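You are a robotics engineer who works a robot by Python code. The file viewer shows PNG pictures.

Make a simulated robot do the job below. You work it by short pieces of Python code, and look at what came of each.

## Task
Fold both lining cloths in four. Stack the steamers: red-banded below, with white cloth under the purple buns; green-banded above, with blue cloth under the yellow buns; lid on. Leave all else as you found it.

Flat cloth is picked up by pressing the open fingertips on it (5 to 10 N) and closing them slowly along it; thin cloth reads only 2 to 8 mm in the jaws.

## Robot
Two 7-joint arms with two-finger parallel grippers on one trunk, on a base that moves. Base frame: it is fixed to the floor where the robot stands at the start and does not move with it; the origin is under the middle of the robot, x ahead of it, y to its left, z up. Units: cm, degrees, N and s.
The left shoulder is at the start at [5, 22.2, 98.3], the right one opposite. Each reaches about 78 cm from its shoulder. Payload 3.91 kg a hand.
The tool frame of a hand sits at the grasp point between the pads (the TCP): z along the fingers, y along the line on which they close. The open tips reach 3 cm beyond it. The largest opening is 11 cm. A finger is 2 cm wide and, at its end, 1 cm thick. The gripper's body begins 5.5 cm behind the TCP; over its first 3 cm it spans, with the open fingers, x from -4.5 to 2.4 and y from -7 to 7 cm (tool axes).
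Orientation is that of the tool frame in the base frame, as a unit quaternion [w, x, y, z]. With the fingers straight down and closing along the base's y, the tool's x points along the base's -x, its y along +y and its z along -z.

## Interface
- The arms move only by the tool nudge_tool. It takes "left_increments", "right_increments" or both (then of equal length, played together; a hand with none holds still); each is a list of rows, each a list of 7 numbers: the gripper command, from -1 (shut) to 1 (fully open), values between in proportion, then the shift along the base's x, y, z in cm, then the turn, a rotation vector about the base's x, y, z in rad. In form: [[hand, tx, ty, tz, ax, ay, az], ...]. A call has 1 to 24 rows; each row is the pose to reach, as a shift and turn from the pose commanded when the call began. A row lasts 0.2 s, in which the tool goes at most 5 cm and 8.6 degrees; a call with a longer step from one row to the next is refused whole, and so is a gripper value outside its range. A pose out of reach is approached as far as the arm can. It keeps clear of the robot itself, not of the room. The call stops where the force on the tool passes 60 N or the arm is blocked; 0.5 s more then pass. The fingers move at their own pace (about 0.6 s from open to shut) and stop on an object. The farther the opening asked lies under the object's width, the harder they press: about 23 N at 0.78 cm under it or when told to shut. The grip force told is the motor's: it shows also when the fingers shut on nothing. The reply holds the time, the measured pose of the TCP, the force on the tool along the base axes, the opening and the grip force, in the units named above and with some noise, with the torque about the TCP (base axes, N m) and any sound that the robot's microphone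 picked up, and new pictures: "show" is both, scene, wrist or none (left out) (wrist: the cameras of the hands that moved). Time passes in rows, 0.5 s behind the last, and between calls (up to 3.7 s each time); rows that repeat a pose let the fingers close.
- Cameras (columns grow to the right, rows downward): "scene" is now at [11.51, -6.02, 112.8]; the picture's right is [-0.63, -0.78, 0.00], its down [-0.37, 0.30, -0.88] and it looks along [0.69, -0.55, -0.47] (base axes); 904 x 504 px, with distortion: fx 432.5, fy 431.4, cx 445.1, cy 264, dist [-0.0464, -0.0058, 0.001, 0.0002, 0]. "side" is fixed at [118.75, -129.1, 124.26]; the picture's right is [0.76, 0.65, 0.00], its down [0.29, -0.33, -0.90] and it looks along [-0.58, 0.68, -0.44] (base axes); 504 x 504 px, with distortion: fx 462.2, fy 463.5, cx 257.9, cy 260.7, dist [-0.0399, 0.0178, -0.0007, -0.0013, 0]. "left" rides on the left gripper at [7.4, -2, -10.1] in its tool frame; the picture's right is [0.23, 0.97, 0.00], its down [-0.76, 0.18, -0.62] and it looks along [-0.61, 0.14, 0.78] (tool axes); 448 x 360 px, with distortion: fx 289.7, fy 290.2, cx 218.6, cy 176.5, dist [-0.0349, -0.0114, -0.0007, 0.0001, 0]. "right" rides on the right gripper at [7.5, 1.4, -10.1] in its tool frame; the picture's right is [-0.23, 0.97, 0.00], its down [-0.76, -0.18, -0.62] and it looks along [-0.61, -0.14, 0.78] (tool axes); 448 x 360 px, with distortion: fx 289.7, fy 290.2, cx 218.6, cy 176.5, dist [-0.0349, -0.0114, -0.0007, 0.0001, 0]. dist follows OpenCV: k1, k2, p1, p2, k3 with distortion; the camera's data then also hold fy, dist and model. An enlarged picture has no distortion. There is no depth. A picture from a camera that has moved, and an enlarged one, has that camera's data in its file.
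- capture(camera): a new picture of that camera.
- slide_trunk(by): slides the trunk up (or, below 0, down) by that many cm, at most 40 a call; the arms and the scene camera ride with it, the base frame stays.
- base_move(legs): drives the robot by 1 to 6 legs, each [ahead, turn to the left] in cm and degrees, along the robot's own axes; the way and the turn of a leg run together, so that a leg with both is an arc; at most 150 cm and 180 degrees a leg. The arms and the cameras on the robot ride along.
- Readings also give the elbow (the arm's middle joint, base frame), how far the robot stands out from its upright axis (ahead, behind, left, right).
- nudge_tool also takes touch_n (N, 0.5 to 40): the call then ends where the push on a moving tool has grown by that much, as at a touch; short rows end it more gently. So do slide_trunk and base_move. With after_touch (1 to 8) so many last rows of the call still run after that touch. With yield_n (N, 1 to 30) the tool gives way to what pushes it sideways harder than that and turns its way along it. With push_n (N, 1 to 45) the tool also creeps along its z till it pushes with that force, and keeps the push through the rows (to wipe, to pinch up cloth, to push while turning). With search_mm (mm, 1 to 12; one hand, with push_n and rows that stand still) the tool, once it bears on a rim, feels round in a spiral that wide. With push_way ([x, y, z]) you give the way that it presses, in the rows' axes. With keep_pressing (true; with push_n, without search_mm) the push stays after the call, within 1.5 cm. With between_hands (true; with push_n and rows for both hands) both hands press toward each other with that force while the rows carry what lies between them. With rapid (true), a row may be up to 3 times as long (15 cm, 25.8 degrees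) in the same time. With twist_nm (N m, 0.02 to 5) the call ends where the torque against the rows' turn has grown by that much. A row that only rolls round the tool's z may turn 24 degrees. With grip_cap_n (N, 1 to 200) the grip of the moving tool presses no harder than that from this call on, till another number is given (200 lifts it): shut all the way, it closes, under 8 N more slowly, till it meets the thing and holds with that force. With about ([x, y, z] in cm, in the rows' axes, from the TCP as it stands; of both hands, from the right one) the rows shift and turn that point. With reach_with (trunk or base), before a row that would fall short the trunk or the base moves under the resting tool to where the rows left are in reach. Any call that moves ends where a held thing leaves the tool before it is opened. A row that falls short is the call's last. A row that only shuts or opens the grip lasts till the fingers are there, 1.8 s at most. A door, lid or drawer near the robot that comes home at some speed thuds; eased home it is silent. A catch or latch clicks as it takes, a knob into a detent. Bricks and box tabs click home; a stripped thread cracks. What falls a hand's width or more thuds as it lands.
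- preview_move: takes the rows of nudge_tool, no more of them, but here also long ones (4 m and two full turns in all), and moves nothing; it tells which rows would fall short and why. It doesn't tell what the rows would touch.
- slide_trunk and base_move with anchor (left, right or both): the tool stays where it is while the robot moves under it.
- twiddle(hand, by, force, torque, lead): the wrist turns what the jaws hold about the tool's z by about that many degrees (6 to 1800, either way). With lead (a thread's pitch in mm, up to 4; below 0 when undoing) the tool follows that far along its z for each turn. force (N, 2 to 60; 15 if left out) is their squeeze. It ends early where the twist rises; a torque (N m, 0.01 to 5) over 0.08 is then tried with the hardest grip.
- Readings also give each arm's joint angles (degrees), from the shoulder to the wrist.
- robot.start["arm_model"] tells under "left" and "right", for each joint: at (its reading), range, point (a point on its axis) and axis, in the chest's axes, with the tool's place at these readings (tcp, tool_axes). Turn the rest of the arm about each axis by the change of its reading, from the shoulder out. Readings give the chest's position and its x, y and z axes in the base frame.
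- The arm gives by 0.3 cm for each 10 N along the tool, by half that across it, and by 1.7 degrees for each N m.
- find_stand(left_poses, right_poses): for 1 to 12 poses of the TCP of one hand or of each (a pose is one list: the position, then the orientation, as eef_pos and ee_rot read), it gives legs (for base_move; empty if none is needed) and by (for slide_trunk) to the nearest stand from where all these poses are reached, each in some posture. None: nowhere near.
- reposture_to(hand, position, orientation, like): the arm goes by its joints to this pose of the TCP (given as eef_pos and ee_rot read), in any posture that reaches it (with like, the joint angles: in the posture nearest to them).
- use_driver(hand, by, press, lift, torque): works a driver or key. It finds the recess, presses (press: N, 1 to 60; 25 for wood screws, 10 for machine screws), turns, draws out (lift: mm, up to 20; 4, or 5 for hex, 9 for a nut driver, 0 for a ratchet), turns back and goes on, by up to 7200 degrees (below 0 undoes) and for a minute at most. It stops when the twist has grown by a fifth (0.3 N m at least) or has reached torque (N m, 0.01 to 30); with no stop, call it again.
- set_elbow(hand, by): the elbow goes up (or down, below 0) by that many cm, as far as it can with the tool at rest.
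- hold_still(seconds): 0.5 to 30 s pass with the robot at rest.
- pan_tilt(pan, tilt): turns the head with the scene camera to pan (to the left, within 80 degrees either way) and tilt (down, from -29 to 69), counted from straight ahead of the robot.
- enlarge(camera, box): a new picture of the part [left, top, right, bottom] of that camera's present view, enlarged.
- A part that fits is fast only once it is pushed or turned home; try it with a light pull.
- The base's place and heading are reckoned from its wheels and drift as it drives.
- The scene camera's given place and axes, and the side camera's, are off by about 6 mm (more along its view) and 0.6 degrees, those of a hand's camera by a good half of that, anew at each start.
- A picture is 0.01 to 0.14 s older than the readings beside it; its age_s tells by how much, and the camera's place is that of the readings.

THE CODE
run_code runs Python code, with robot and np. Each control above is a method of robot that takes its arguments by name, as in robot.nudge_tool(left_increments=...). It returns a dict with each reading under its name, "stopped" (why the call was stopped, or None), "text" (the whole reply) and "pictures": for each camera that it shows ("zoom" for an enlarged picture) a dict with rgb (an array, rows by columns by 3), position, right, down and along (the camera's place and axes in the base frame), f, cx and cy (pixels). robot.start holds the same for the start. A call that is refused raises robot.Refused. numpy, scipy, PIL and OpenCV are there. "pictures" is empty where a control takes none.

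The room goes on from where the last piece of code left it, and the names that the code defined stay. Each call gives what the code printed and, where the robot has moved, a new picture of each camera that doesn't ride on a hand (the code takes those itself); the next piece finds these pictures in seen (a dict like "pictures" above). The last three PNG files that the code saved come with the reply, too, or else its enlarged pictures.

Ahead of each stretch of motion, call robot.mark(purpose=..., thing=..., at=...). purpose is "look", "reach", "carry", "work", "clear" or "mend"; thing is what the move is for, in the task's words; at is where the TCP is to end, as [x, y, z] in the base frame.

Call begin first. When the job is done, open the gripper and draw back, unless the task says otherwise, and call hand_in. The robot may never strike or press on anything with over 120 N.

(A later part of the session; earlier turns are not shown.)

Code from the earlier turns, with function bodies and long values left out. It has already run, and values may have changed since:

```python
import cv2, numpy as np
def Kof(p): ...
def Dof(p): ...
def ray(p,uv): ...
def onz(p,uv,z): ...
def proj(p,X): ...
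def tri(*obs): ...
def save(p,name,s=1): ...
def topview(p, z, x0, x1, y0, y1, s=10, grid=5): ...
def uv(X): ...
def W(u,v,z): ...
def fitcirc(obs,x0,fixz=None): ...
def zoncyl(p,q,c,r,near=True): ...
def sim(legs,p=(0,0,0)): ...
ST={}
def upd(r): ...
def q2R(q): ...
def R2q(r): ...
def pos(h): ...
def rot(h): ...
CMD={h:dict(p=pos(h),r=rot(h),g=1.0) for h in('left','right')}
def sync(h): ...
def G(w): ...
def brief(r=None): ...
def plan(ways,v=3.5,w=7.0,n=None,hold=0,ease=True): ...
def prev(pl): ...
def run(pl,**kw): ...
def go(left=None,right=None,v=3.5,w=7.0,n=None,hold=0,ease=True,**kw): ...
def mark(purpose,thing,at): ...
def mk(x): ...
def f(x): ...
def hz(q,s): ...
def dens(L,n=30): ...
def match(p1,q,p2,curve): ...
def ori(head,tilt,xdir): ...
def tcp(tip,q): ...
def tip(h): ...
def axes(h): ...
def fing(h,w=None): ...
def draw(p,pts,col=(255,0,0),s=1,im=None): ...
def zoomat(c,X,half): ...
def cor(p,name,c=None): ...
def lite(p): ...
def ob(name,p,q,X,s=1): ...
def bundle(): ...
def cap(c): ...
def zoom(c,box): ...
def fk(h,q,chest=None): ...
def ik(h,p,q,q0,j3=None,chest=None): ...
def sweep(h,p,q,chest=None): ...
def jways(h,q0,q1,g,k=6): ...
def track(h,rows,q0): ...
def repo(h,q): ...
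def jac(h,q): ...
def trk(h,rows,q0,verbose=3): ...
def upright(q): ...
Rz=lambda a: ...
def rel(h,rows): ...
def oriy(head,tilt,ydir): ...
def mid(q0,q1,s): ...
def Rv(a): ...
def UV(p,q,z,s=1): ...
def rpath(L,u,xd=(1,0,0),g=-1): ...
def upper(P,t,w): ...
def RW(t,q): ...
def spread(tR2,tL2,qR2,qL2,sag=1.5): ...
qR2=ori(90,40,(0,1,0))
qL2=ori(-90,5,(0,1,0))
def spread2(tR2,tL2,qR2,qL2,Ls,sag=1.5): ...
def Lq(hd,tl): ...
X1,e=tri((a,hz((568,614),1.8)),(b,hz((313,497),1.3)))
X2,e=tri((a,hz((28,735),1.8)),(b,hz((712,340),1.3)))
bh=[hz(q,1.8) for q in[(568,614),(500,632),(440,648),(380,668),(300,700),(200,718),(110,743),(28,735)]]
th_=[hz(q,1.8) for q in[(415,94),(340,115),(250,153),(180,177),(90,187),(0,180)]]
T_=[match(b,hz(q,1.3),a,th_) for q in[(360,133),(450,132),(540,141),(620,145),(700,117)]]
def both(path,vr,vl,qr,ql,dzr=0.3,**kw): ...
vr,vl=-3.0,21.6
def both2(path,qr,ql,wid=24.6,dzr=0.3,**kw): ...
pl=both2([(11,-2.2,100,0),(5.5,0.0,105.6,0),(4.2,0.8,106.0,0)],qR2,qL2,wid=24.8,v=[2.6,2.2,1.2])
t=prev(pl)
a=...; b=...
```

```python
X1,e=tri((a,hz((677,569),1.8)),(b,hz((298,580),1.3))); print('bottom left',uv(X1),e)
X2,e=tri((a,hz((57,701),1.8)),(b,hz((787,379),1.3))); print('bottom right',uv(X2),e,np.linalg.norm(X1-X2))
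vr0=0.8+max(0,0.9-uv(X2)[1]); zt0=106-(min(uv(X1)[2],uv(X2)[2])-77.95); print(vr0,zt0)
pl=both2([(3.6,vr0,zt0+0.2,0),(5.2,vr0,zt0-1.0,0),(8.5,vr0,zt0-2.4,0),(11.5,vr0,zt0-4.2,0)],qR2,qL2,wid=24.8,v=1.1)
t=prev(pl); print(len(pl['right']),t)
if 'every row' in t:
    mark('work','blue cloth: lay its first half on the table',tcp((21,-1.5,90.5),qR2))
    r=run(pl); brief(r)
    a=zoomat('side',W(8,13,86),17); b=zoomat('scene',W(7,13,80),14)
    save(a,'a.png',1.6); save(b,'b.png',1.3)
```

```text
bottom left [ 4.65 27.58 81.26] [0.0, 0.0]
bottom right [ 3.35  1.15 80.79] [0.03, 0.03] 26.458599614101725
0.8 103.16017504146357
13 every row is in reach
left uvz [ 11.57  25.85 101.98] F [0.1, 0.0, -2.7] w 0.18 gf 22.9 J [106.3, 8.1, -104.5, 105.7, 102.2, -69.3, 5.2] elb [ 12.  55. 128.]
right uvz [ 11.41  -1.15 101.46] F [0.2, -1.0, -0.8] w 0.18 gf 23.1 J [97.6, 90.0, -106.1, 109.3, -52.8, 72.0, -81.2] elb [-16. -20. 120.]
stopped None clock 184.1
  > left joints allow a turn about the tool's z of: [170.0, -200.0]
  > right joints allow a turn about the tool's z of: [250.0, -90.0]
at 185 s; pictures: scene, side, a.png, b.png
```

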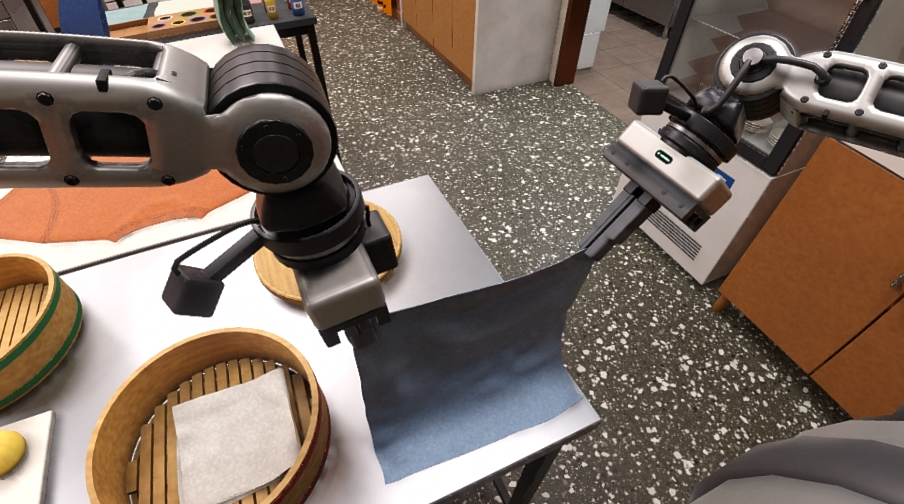

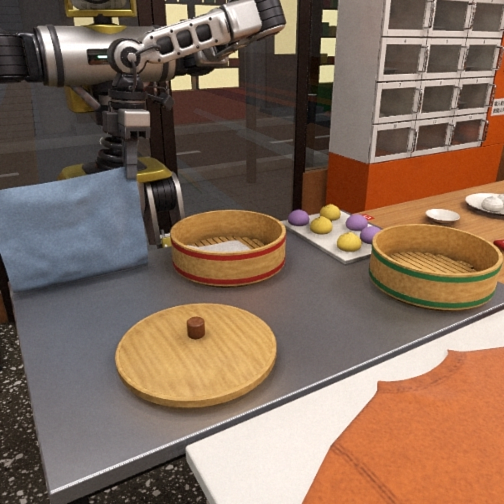

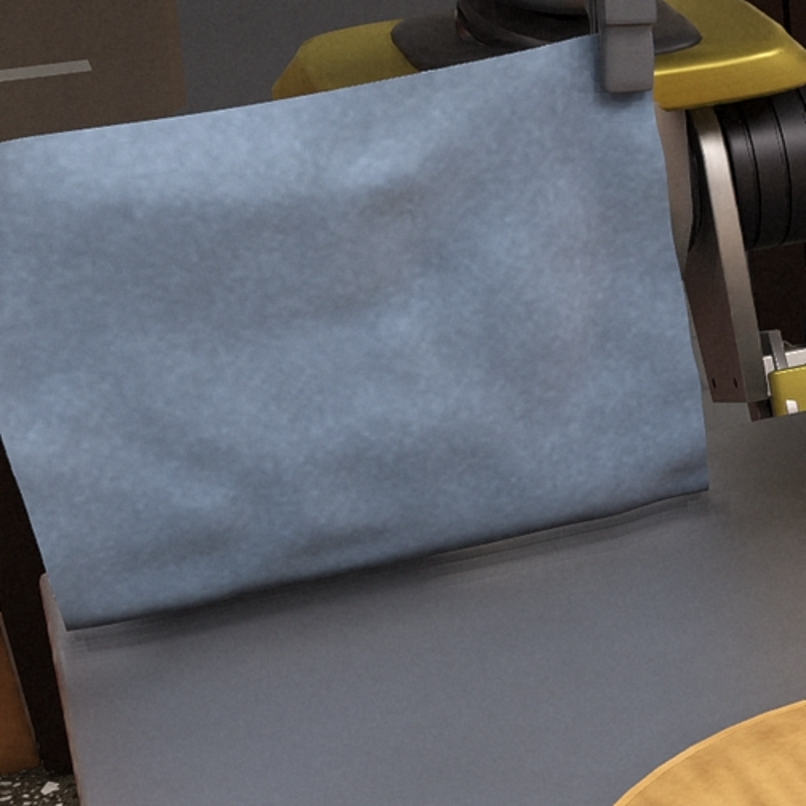

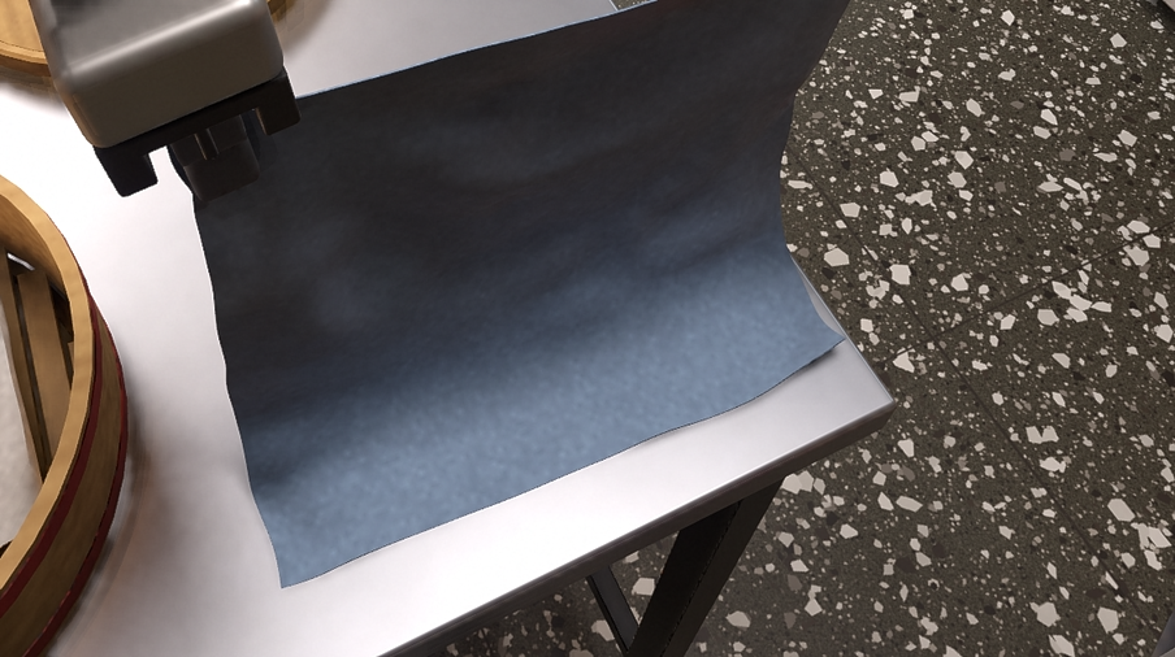

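```python
print(UV(b,(282,588),78,1.3),UV(b,(845,341),78.3,1.3))
pl=both2([(14.0,-2.5,98.7,0),(17,-2.6,95.2,0),(21.4,-2.3,90.2,0)],qR2,qL2,wid=24.8,v=[1.0,1.6,1.8])
t=prev(pl); print(len(pl['right']),t)
if 'every row' in t:
    r=run(pl); brief(r)
    a=zoomat('side',W(12,11,84),17); b=zoomat('scene',W(11,11,79),14); c=cap('left'); d=cap('right')
    save(a,'a.png',1.6); save(b,'b.png',1.3); save(np.hstack([c['rgb'],d['rgb']]),'c.png',1.6)
```

```text
[ 5.18 27.94 78.  ] [ 4.17  0.49 78.3 ]
13 every row is in reach
left uvz [21.43 22.82 93.25] F [-0.9, -0.6, -4.5] w 0.18 gf 22.7 J [92.5, -1.1, -109.6, 75.5, 98.9, -66.7, -14.1] elb [ 13.  51. 121.]
right uvz [21.33 -4.26 92.7 ] F [-0.6, -0.6, -1.6] w 0.18 gf 23.4 J [87.5, 67.2, -112.7, 76.1, -40.6, 67.2, -101.7] elb [ -5. -18. 119.]
stopped None clock 187.9
  > left joints allow a turn about the tool's z of: [150.0, -190.0]
  > right joints allow a turn about the tool's z of: [280.0, -70.0]
at 188 s; pictures: scene, side, a.png, b.png, c.png
```

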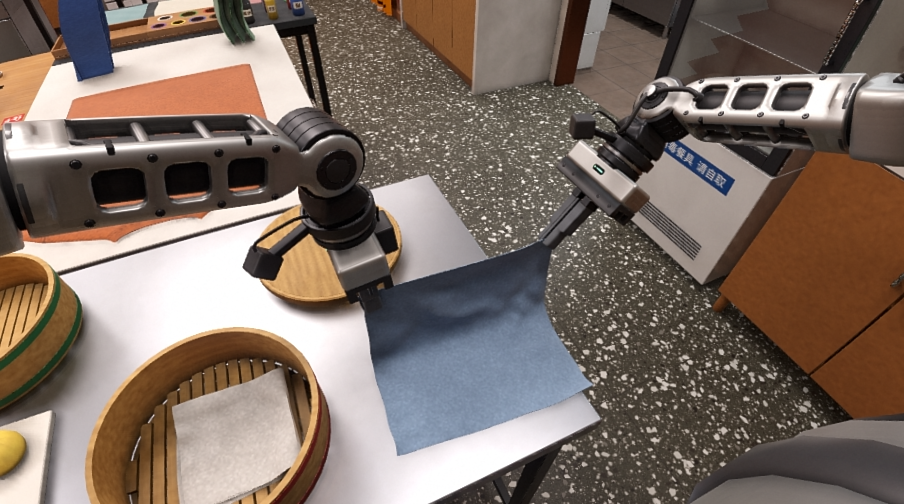

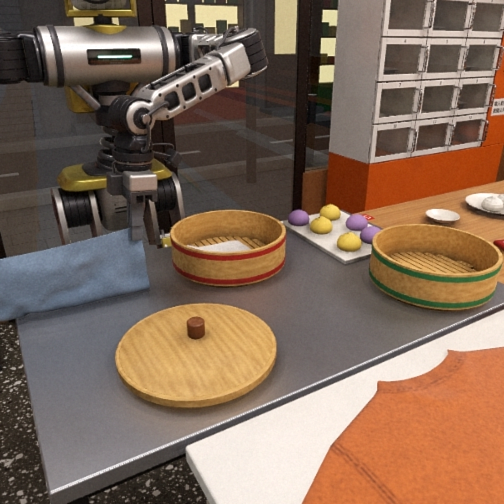

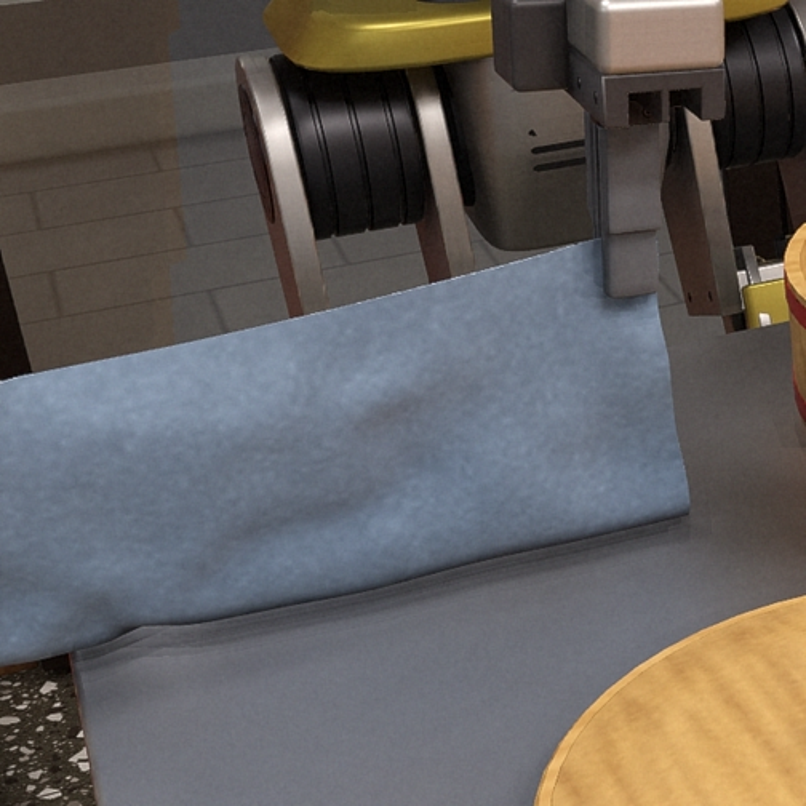

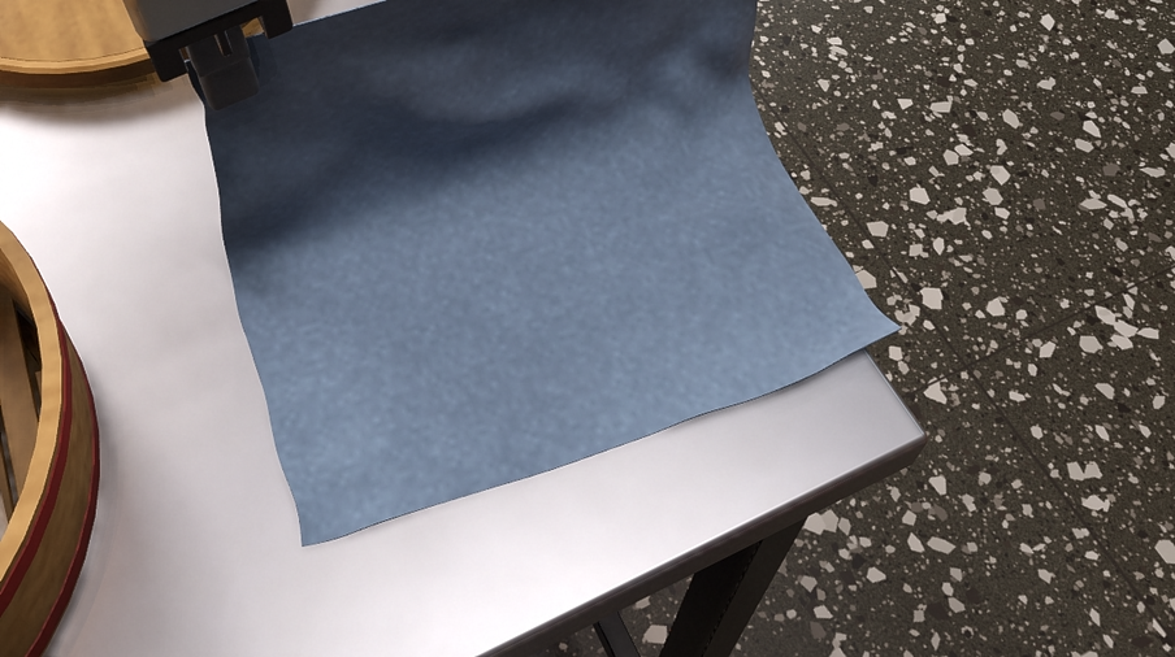

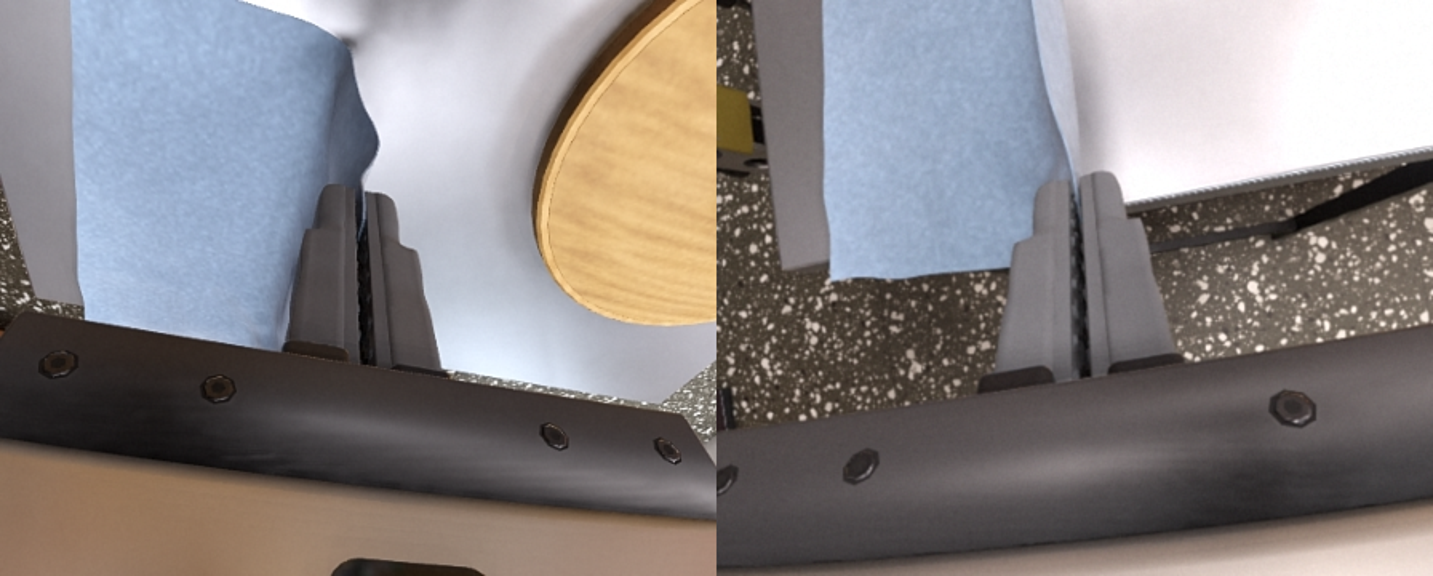

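```python
hem=[UV(b,q,78.0,1.3)[:2] for q in[(302,546),(450,503),(600,450),(760,398),(902,328)]]; print(hem)
X,e=tri((b,hz((902,328),1.3)),(d,hz((832-716.8,281),1.6))); print('right corner',uv(X),e)
print('left edge',[UV(b,q,78.0,1.3)[:2] for q in[(285,470),(262,390),(240,310)]],'right edge',[UV(b,q,77.8,1.3)[:2] for q in[(850,265),(810,210),(775,150)]])
print('right edge (hand cam)',[UV(d,(x-716.8,y),77.8,1.6)[:2] for x,y in[(900,279),(1005,270)]])
```

```text
[array([ 7.69, 25.54]), array([ 6.76, 19.48]), array([ 6.12, 12.87]), array([5.22, 5.52]), array([ 5.3 , -2.07])]
right corner [ 4.78 -1.42 79.49] [0.17, 0.17]
left edge [array([10.83, 25.12]), array([14.49, 24.85]), array([18.46, 24.51])] right edge [array([ 8.93, -1.97]), array([12.15, -2.01]), array([15.73, -2.44])]
right edge (hand cam) [array([ 8.19, -2.02]), array([15.02, -2.7 ])]
at 188 s; pictures: none, as the robot has not moved
```

```python
up_=np.array([0.995,-0.096,0]); Lf=np.array([9.65,24.4,0]); Rf=np.array([6.75,-0.3,0])
def foldw(path):
    WR=[];WL=[]
    for du,z,lean,yaw in path:
        a_,b_=Rz(yaw)*Rv(-lean)*qR2,Rz(yaw)*Rv(-lean)*qL2
        WR.append((tcp(Rf+du*up_+[0,0,z+0.15],a_),a_,-1)); WL.append((tcp(Lf+du*up_+[0,0,z],b_),b_,-1))
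    return {'right':WR,'left':WL}
pl=plan(foldw([(10.2,88.8,4,-4),(5.6,86.2,12,-5.5),(2.2,82.7,20,-5.5),(0.6,80.3,25,-5.5)]),v=1.6)
t=prev(pl); print(len(pl['right']),t); trk('right',pl['right'],ST['right_joint angles'],4); trk('left',pl['left'],ST['left_joint angles'],4)
if 'every row' in t:
    mark('work','blue cloth: first fold',pl['right'][-1][0])
    r=run(pl); brief(r)
    a=zoomat('side',W(12,11,80),16); b=zoomat('scene',W(11,11,79),12); c=cap('left'); d=cap('right')
    save(a,'a.png',1.8); save(b,'b.png',1.3); save(np.hstack([c['rgb'],d['rgb']]),'c.png',1.6)
```

```text
14 every row is in reach
3 [  87.   78. -115.   93.  -45.   55.  -99.] [-10. -20. 119.]
7 [  82.   88. -118.  105.  -48.   40. -107.] [-16. -20. 119.]
11 [  76.   91. -126.  109.  -31.   25. -137.] [-18. -20. 119.]
13 [  74.   90. -129.  108.  -15.   21. -157.] [-17. -20. 119.]
3 [  93.    1. -113.   84.   93.  -62.  -10.] [ 13.  52. 121.]
7 [  95.   -1. -120.  100.   75.  -57.   12.] [ 13.  51. 122.]
11 [  90.   -6. -127.  107.   52.  -61.   35.] [ 13.  48. 119.]
13 [  87.   -8. -130.  107.   46.  -64.   41.] [ 12.  47. 118.]
left uvz [ 9.05 24.7  83.12] F [0.2, 2.0, -3.5] w 0.18 gf 23.2 J [84.9, -6.4, -127.8, 107.4, 44.5, -66.1, 38.9] elb [ 12.  48. 117.]
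right uvz [ 6.1  -2.2  82.44] F [0.8, -1.3, -1.7] w 0.18 gf 22.8 J [70.8, 89.9, -126.6, 107.8, -13.0, 21.0, -159.0] elb [-17. -20. 119.]
stopped None clock 191.6
  > left joints allow a turn about the tool's z of: [230.0, -200.0]
  > right joints allow a turn about the tool's z of: [330.0, -10.0]
at 192 s; pictures: scene, side, a.png, b.png, c.png
```

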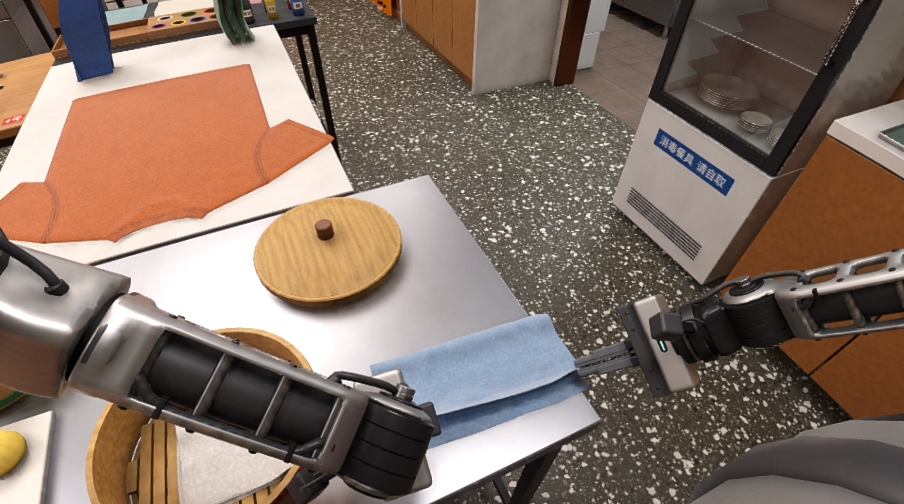

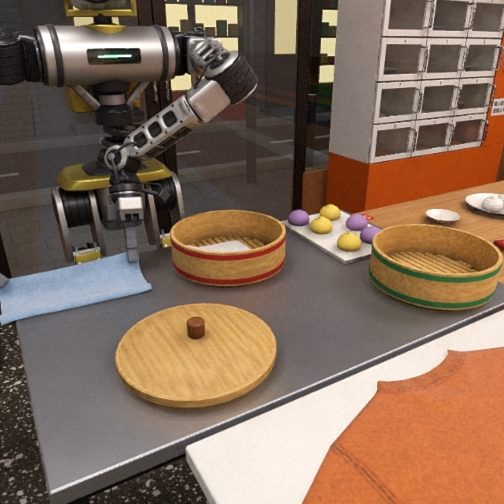

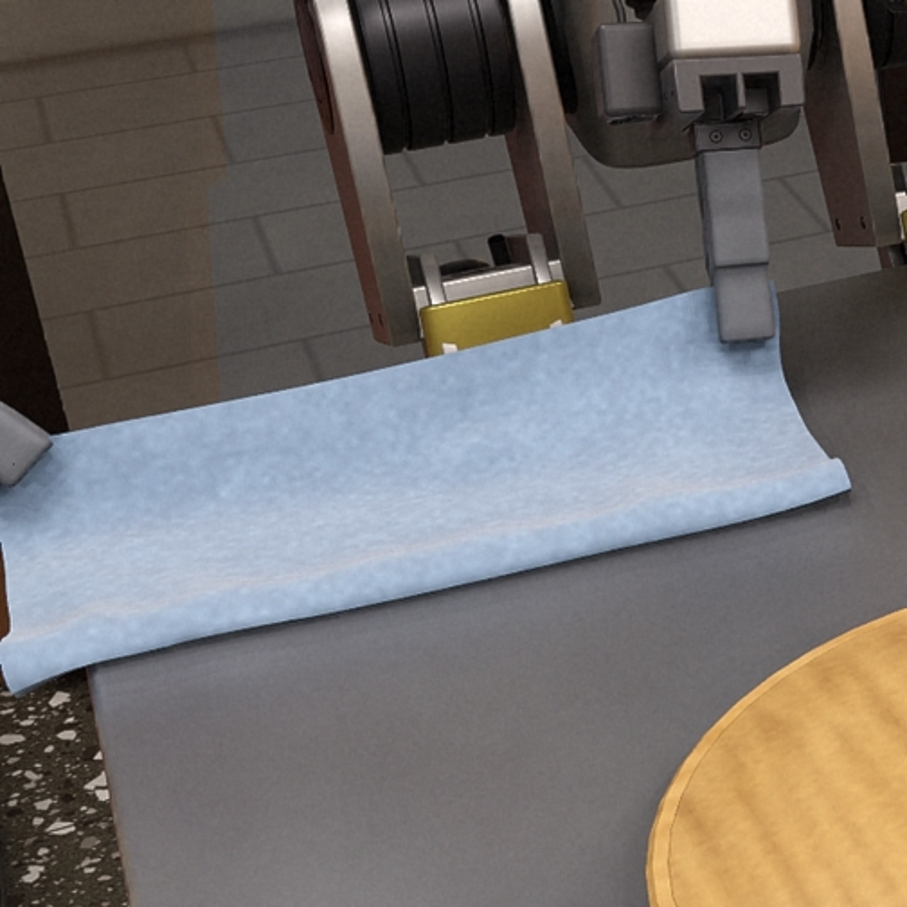

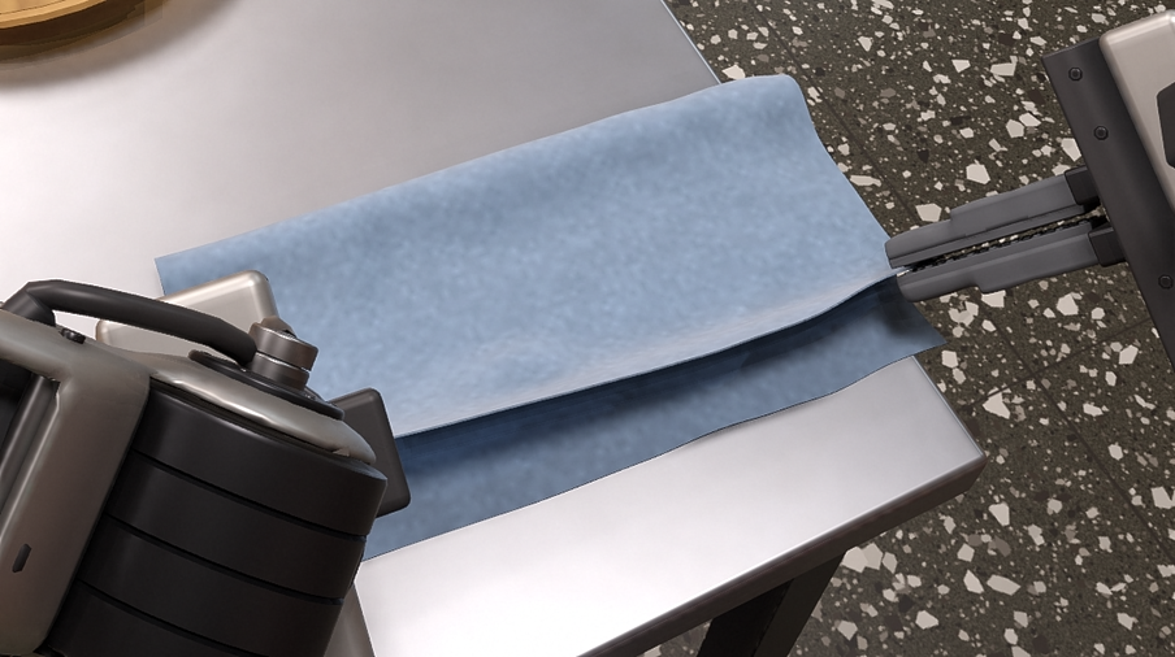

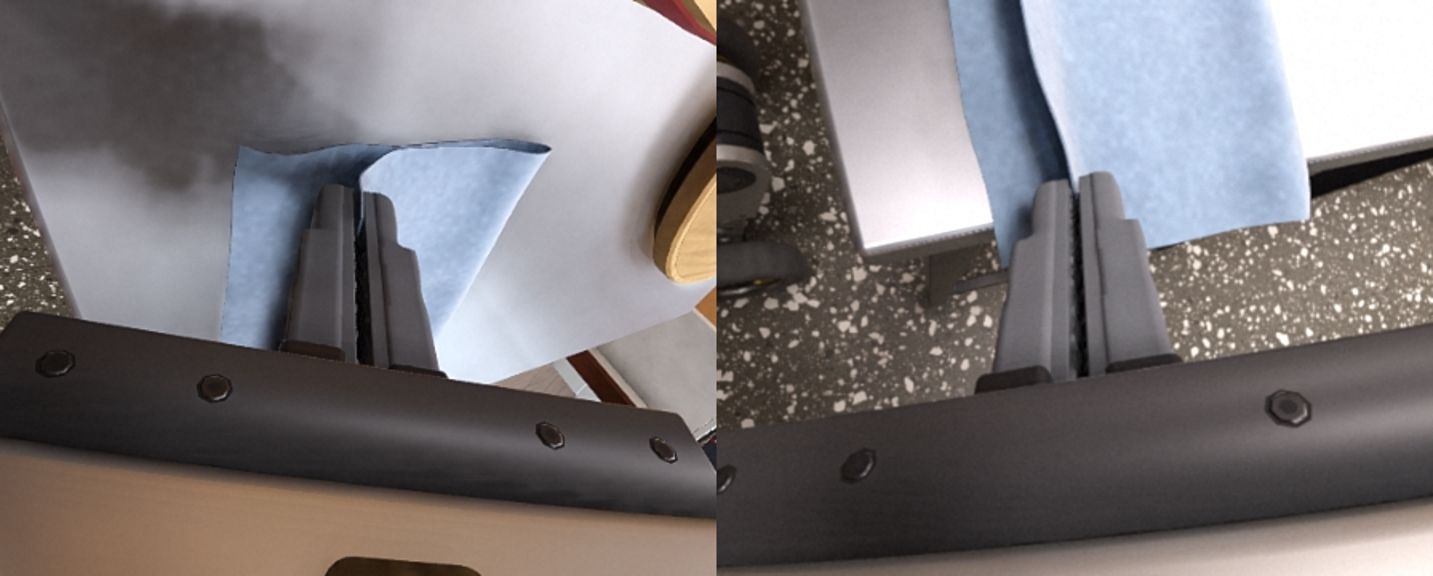

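```python
X,e=tri((b,hz((154,258),1.3)),(c,hz((551,150),1.6)),(a,hz((850,487),1.8))); print('fold left',uv(X),e)
print('bottom left',UV(c,(241,146),78,1.6),'bottom right',UV(b,(947,345),78.3,1.3),'fold right',UV(d,(1309-716.8,218),77.9,1.6))
w_=foldw([(0.1,79.15,25,-5.5)])
mark('work','blue cloth: first fold',w_['right'][0][0])
r=run(plan(w_,v=0.8,n=3))
qa,qb=CMD['right']['r'],CMD['left']['r']
mark('clear','blue cloth',tcp((7,24.6,86),qb))
r=go(right=[(None,None,G(2.4))],left=[(None,None,G(2.4))],n=1,hold=1,ease=False)
za_,zb2=qa.apply([0,0,1]),qb.apply([0,0,1])
qE=Rz(-5.5)*ori(90,57,(1,0,0)); qLp=ori(0,0,(0,1,0))
pl=plan({'right':[(CMD['right']['p']-3.5*za_,None,G(3)),(tcp((7,-7,84),mid(qa,qE,.5)),mid(qa,qE,.5),G(4.5)),(tcp((10.7,-6.5,81.2),qE),qE,G(5.6))],
         'left':[(CMD['left']['p']-3.5*zb2,None,G(3)),(W(9,34,98),mid(qb,qLp,.6),G(5)),(W(15,67,102),qLp,G(8.5))]},v=[1.6,4,4.3],w=8)
t=prev(pl); print(len(pl['right']),t); trk('right',pl['right'],ST['right_joint angles'],4); trk('left',pl['left'],ST['left_joint angles'],4)
if 'every row' in t:
    r=run(pl); brief(r)
    a=zoomat('side',W(11,6,79),12); b=zoomat('scene',W(11,10,79),12); d=cap('right')
    save(a,'a.png',1.6); save(b,'b.png',1.3); save(d,'c.png',2)
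```

```text
fold left [20.39 24.76 78.71] [0.11, 0.13, 0.06]
bottom left [ 7.28 25.87 78.  ] bottom right [ 4.87 -1.19 78.3 ] fold right [18.56 -2.6  77.9 ]
21 every row is in reach
3 [  69.   96. -122.  108.  -24.   28. -145.] [-20. -20. 120.]
7 [  66.   95. -112.  100.  -32.   42. -108.] [-19. -20. 120.]
11 [  66.   91. -110.   91.  -30.   54.  -83.] [-17. -20. 119.]
15 [  65.   83. -111.   81.  -23.   62.  -64.] [-14. -20. 118.]
19 [  62.   74. -113.   68.  -13.   69.  -48.] [-10. -19. 115.]
20 [  62.   73. -113.   66.  -12.   70.  -47.] [ -9. -19. 115.]
3 [  88.   -5. -124.  115.   48.  -70.   40.] [ 13.  49. 118.]
7 [  99.    6. -115.  123.   67.  -69.   30.] [ 13.  55. 124.]
11 [ 107.   22. -112.  128.   83.  -68.   15.] [ 11.  63. 128.]
15 [ 113.   50. -117.  132.   91.  -72.  -10.] [  3.  75. 128.]
19 [ 120.   77. -122.  119.   94.  -84.  -49.] [ -8.  82. 124.]
20 [ 120.   79. -122.  116.   94.  -85.  -53.] [ -9.  83. 123.]
left uvz [ 15.06  67.06 102.07] F [1.5, -0.9, -3.9] w 8.46 gf 0.0 J [117.2, 79.2, -118.8, 115.8, 93.8, -86.3, -53.5] elb [ -9.  83. 123.]
right uvz [10.38 -9.01 82.78] F [-2.1, 0.8, 0.4] w 5.57 gf 0.2 J [59.2, 72.9, -110.2, 66.3, -13.2, 70.2, -46.2] elb [-10. -19. 114.]
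stopped None clock 198.2
  > left joints allow a turn about the tool's z of: [110.0, -220.0]
  > right joints allow a turn about the tool's z of: [220.0, -130.0]
at 198 s; pictures: scene, side, a.png, b.png, c.png
```

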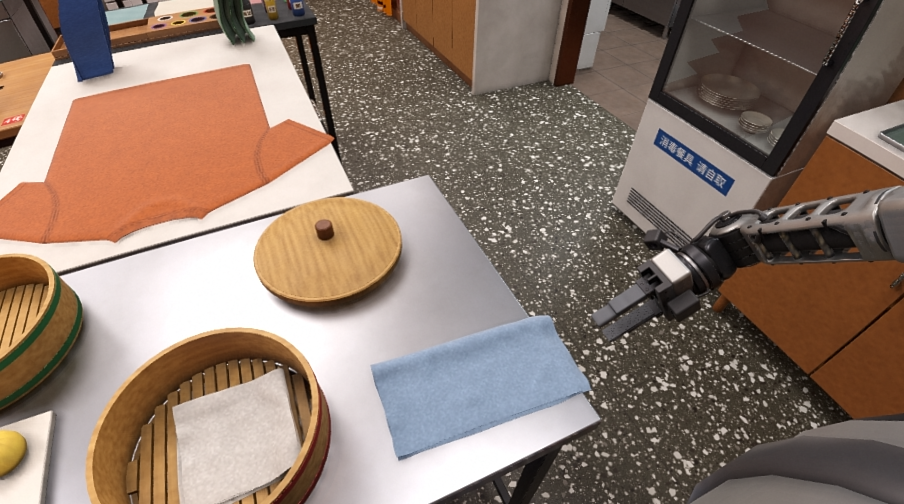

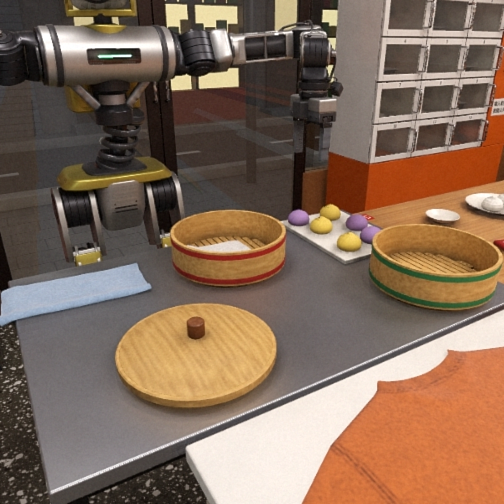

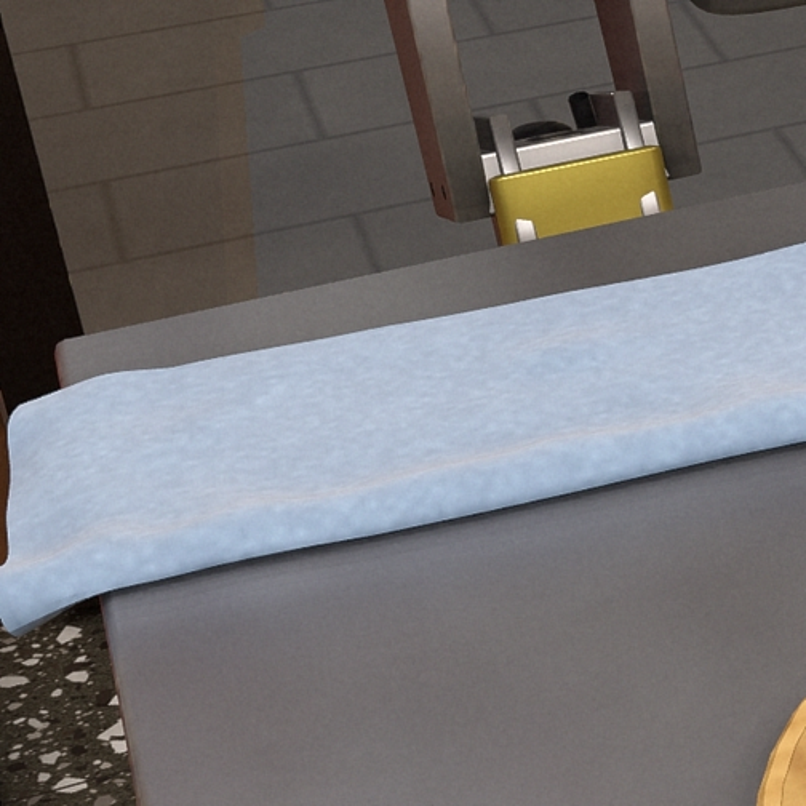

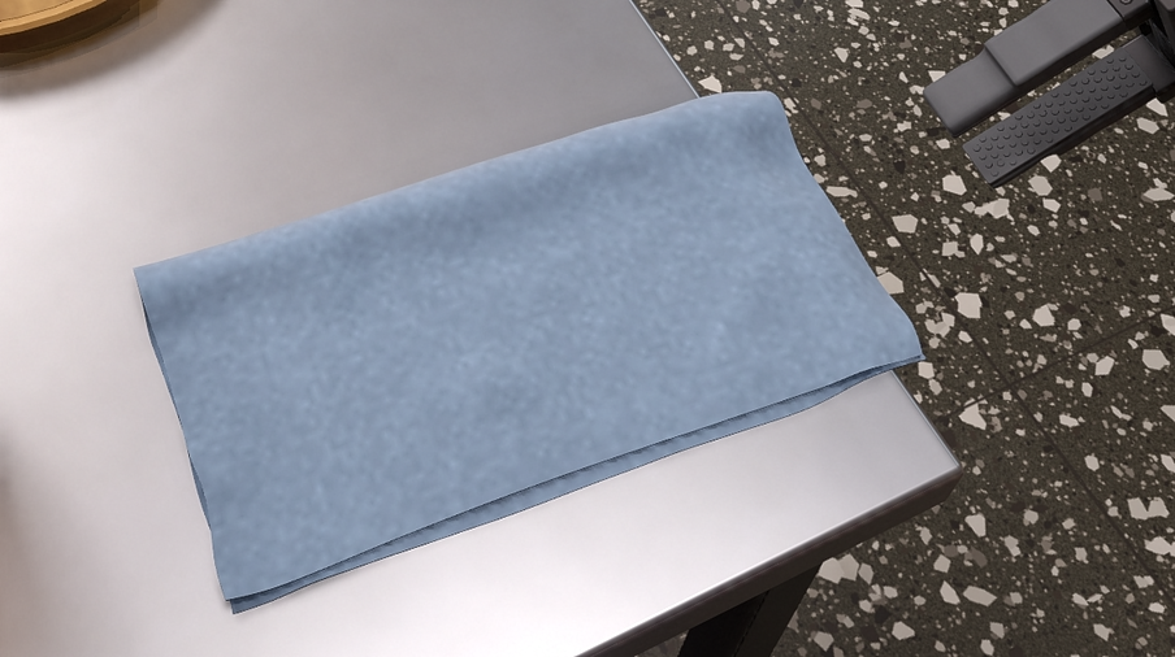

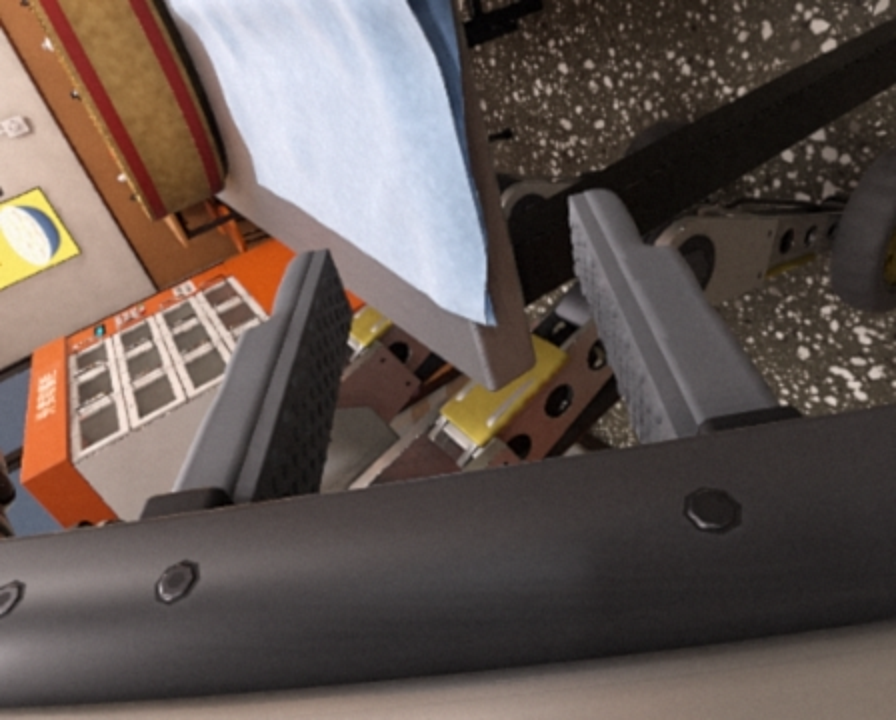

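```python
es=[hz(q,1.3) for q in[(778,97),(790,135),(812,178),(845,230),(880,285),(912,320),(921,356)]]
for q in[(420,35),(445,85),(468,170),(487,250),(485,322)]: print(match(d,hz(q,2),b,es))
print('lower layer',[uv(ray(d,hz((466,120),2))[0]+ray(d,hz((466,120),2))[1]*t) for t in(17,18,19,20)])
print('left end',[UV(b,q,78.1,1.3)[:2] for q in[(134,268),(185,440),(233,613)]])
```

```text
(array([15.24, -2.32, 78.26]), 0.01)
(array([13.72, -2.25, 77.84]), 0.01)
(array([10.95, -2.06, 77.69]), 0.01)
(array([ 7.95, -1.89, 77.64]), 0.0)
(array([ 4.91, -1.22, 78.16]), 0.04)
lower layer [array([13.05, -4.41, 78.72]), array([12.84, -3.57, 78.21]), array([12.63, -2.73, 77.71]), array([12.42, -1.9 , 77.21])]
left end [array([20.85, 24.56]), array([13.44, 25.05]), array([ 7.1 , 25.57])]
at 198 s; pictures: none, as the robot has not moved
```

```python
YA=-5.0; vp=np.array([np.sin(np.radians(-YA)),np.cos(np.radians(YA)),0])
def spath(L,P0,g=-1):
    out=[]
    for s_,z,tl in L:
        q=Rz(YA)*ori(90,tl,(1,0,0)); p=np.array(P0,float)+(s_-P0[1])*vp; p[2]=z; out.append((tcp(p,q),q,g))
    return out
P0=(11.3,-0.35,0)
pl=plan({'right':spath([(-3.2,79.1,66)],P0,G(5.6))+spath([(-0.35,78.15,66)],P0,G(5.2))},v=1.6); t=prev(pl); print(t)
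if 'every row' in t:
    mark('reach','blue cloth: end of the strip',pl['right'][-1][0])
    r=run(pl); print(r['stopped'],tip('right'))
    r=go(right=[(None,None,-1)],n=1,hold=1,ease=False); print(ST['right_gripper_width'],ST['right_gripper_force'],ST['right_contact_force'])
    d=cap('right'); save(d,'a.png',1.6)
    if ST['right_gripper_width']>0.215:
        pl=plan({'right':spath([(-3,80.4,57),(-9.4,88.1,27)],P0)},v=1.8,w=6); t=prev(pl); print(t)
        mark('work','blue cloth: second fold',pl['right'][-1][0])
        r=run(pl); brief(r)
        b=zoomat('scene',W(11,2,81),12); d=cap('right'); save(b,'b.png',1.3); save(d,'c.png',2)
```

```text
every row is in reach
None [11.25 -0.4  78.06]
0.24 22.7 [-1.1, 1.4, 6.3]
every row is in reach
left uvz [ 15.06  67.04 102.07] F [-1.4, -0.8, -2.0] w 8.46 gf 0.0 J [117.2, 79.2, -118.7, 115.8, 93.8, -86.3, -53.4] elb [ -9.  83. 123.]
right uvz [ 10.32 -10.74  90.74] F [-1.1, 0.6, -2.3] w 0.22 gf 23.2 J [79.5, 90.4, -104.0, 97.8, -63.9, 63.1, -1.2] elb [-17. -20. 120.]
stopped None clock 202.8
  > right joints allow a turn about the tool's z of: [170.0, -170.0]
at 203 s; pictures: scene, side, a.png, b.png, c.png
```

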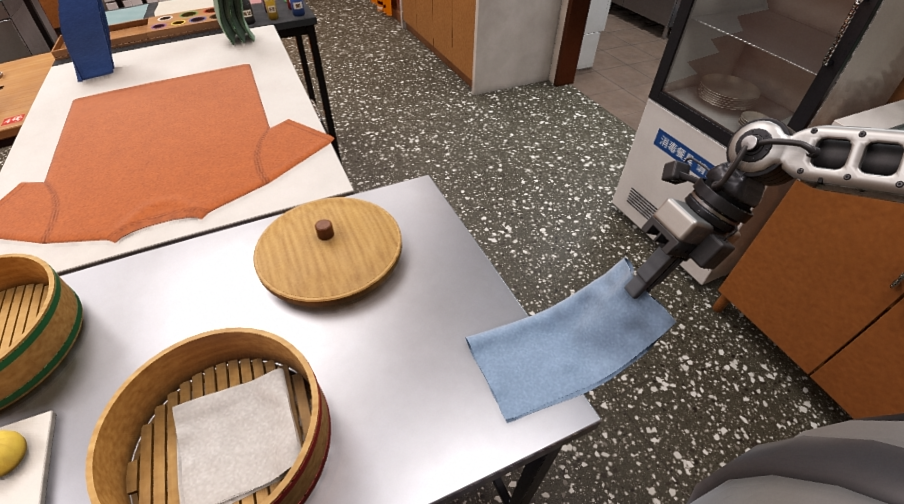

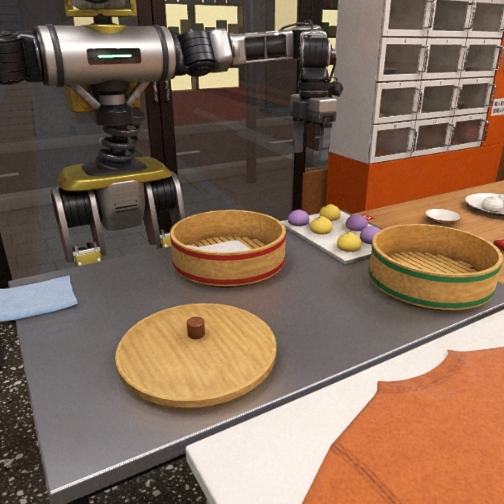

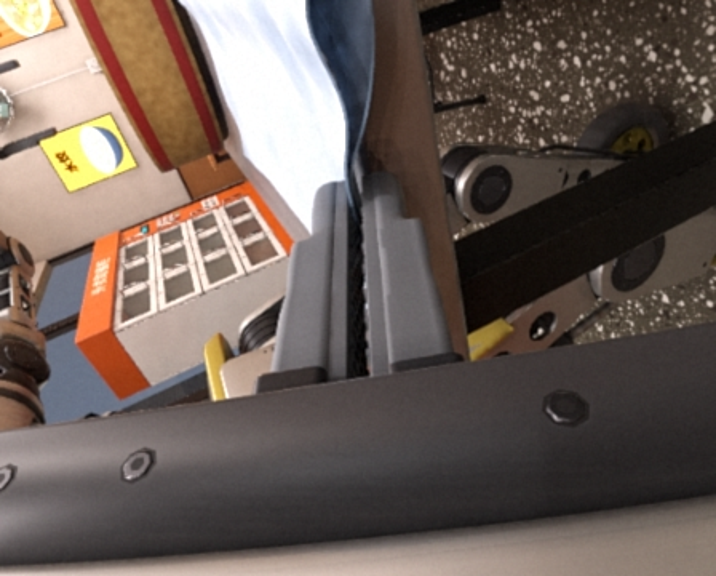

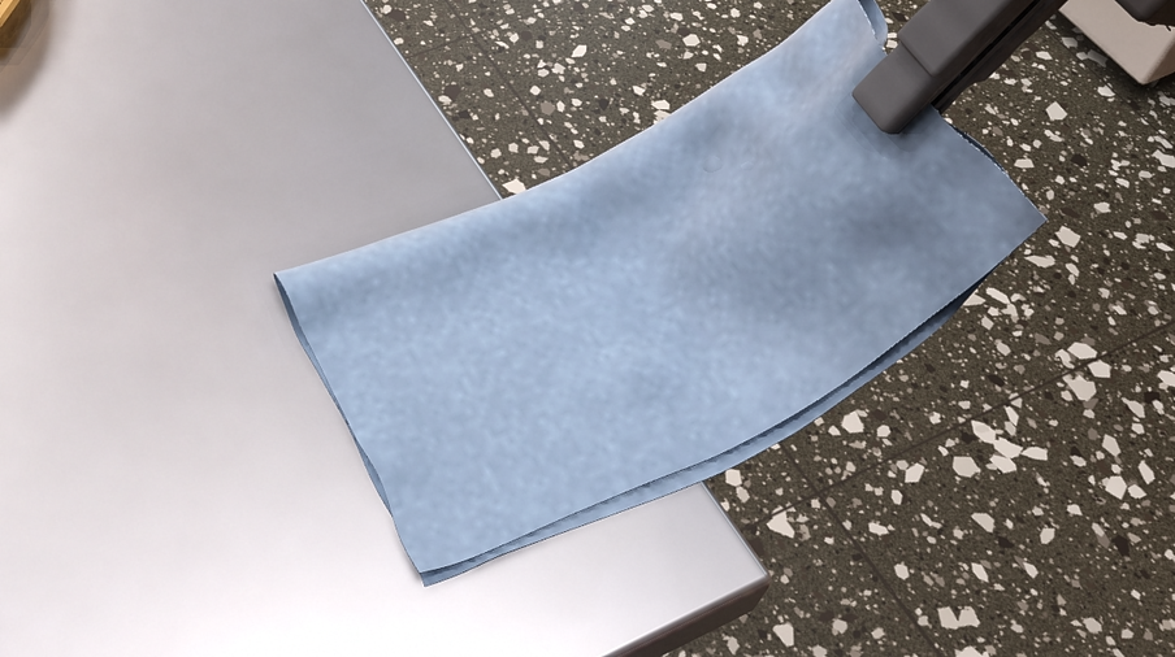

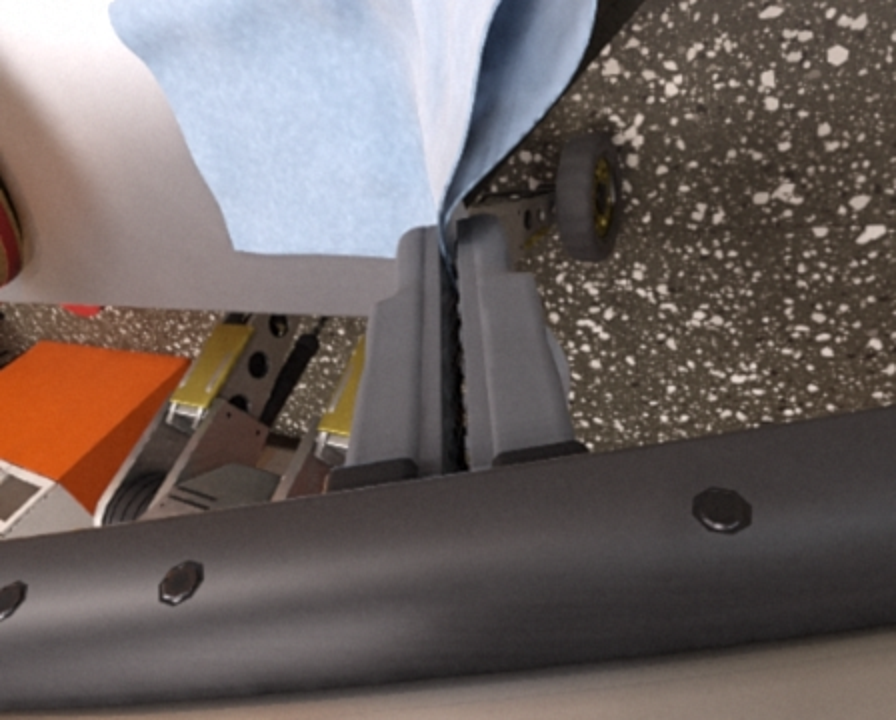

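```python
E=[UV(b,q,78.1,1.3) for q in[(274,274),(350,430),(424,586)]]; print(E,UV(b,(419,571),78.2,1.3))
Ec=(E[0]+E[2])/2; print(Ec)
P1=(Ec[0]-0.3,Ec[1],0); ve=Ec[1]
ways=spath([(ve-13.8,89.2,14),(ve-8.8,88.3,4),(ve-4.8,85.3,-5),(ve-2.7,82.3,-11),(ve-1.9,80.4,-14)],P1)
pl=plan({'right':ways},v=1.7,w=6); t=prev(pl); print(t); trk('right',pl['right'],ST['right_joint angles'],4)
if 'every row' in t and 9.8<ve<11.4:
    mark('work','blue cloth: second fold',ways[-1][0])
    r=run(pl); brief(r)
    a=zoomat('side',W(12,5,80),10); b=zoomat('scene',W(11,5,79),10); d=cap('right')
    save(a,'a.png',1.6); save(b,'b.png',1.3); save(d,'c.png',2)
```

```text
[array([19.36, 10.44, 78.1 ]), array([12.01, 10.91, 78.1 ]), array([ 5.68, 11.38, 78.1 ])] [ 6.19 11.3  78.2 ]
[12.52 10.91 78.1 ]
every row is in reach
3 [  82.   88. -102.  112.  -81.   64.   23.] [-15. -20. 120.]
7 [  82.   76. -103.  121.  -99.   70.   51.] [ -9. -19. 119.]
11 [  79.   58. -106.  120. -111.   77.   71.] [ -1. -15. 117.]
15 [  74.   44. -110.  113. -116.   81.   80.] [  4. -10. 114.]
left uvz [ 15.07  67.04 102.07] F [-0.7, -0.9, -3.8] w 8.46 gf 0.1 J [117.2, 79.2, -118.7, 115.8, 93.9, -86.3, -53.4] elb [ -9.  83. 123.]
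right uvz [11.99  9.73 83.24] F [0.3, -1.7, -0.6] w 0.22 gf 23.2 J [76.6, 43.5, -112.6, 112.8, -115.6, 79.3, 81.1] elb [  4. -10. 114.]
stopped None clock 206.4
  > right joints allow a turn about the tool's z of: [100.0, -260.0]
at 207 s; pictures: scene, side, a.png, b.png, c.png
```

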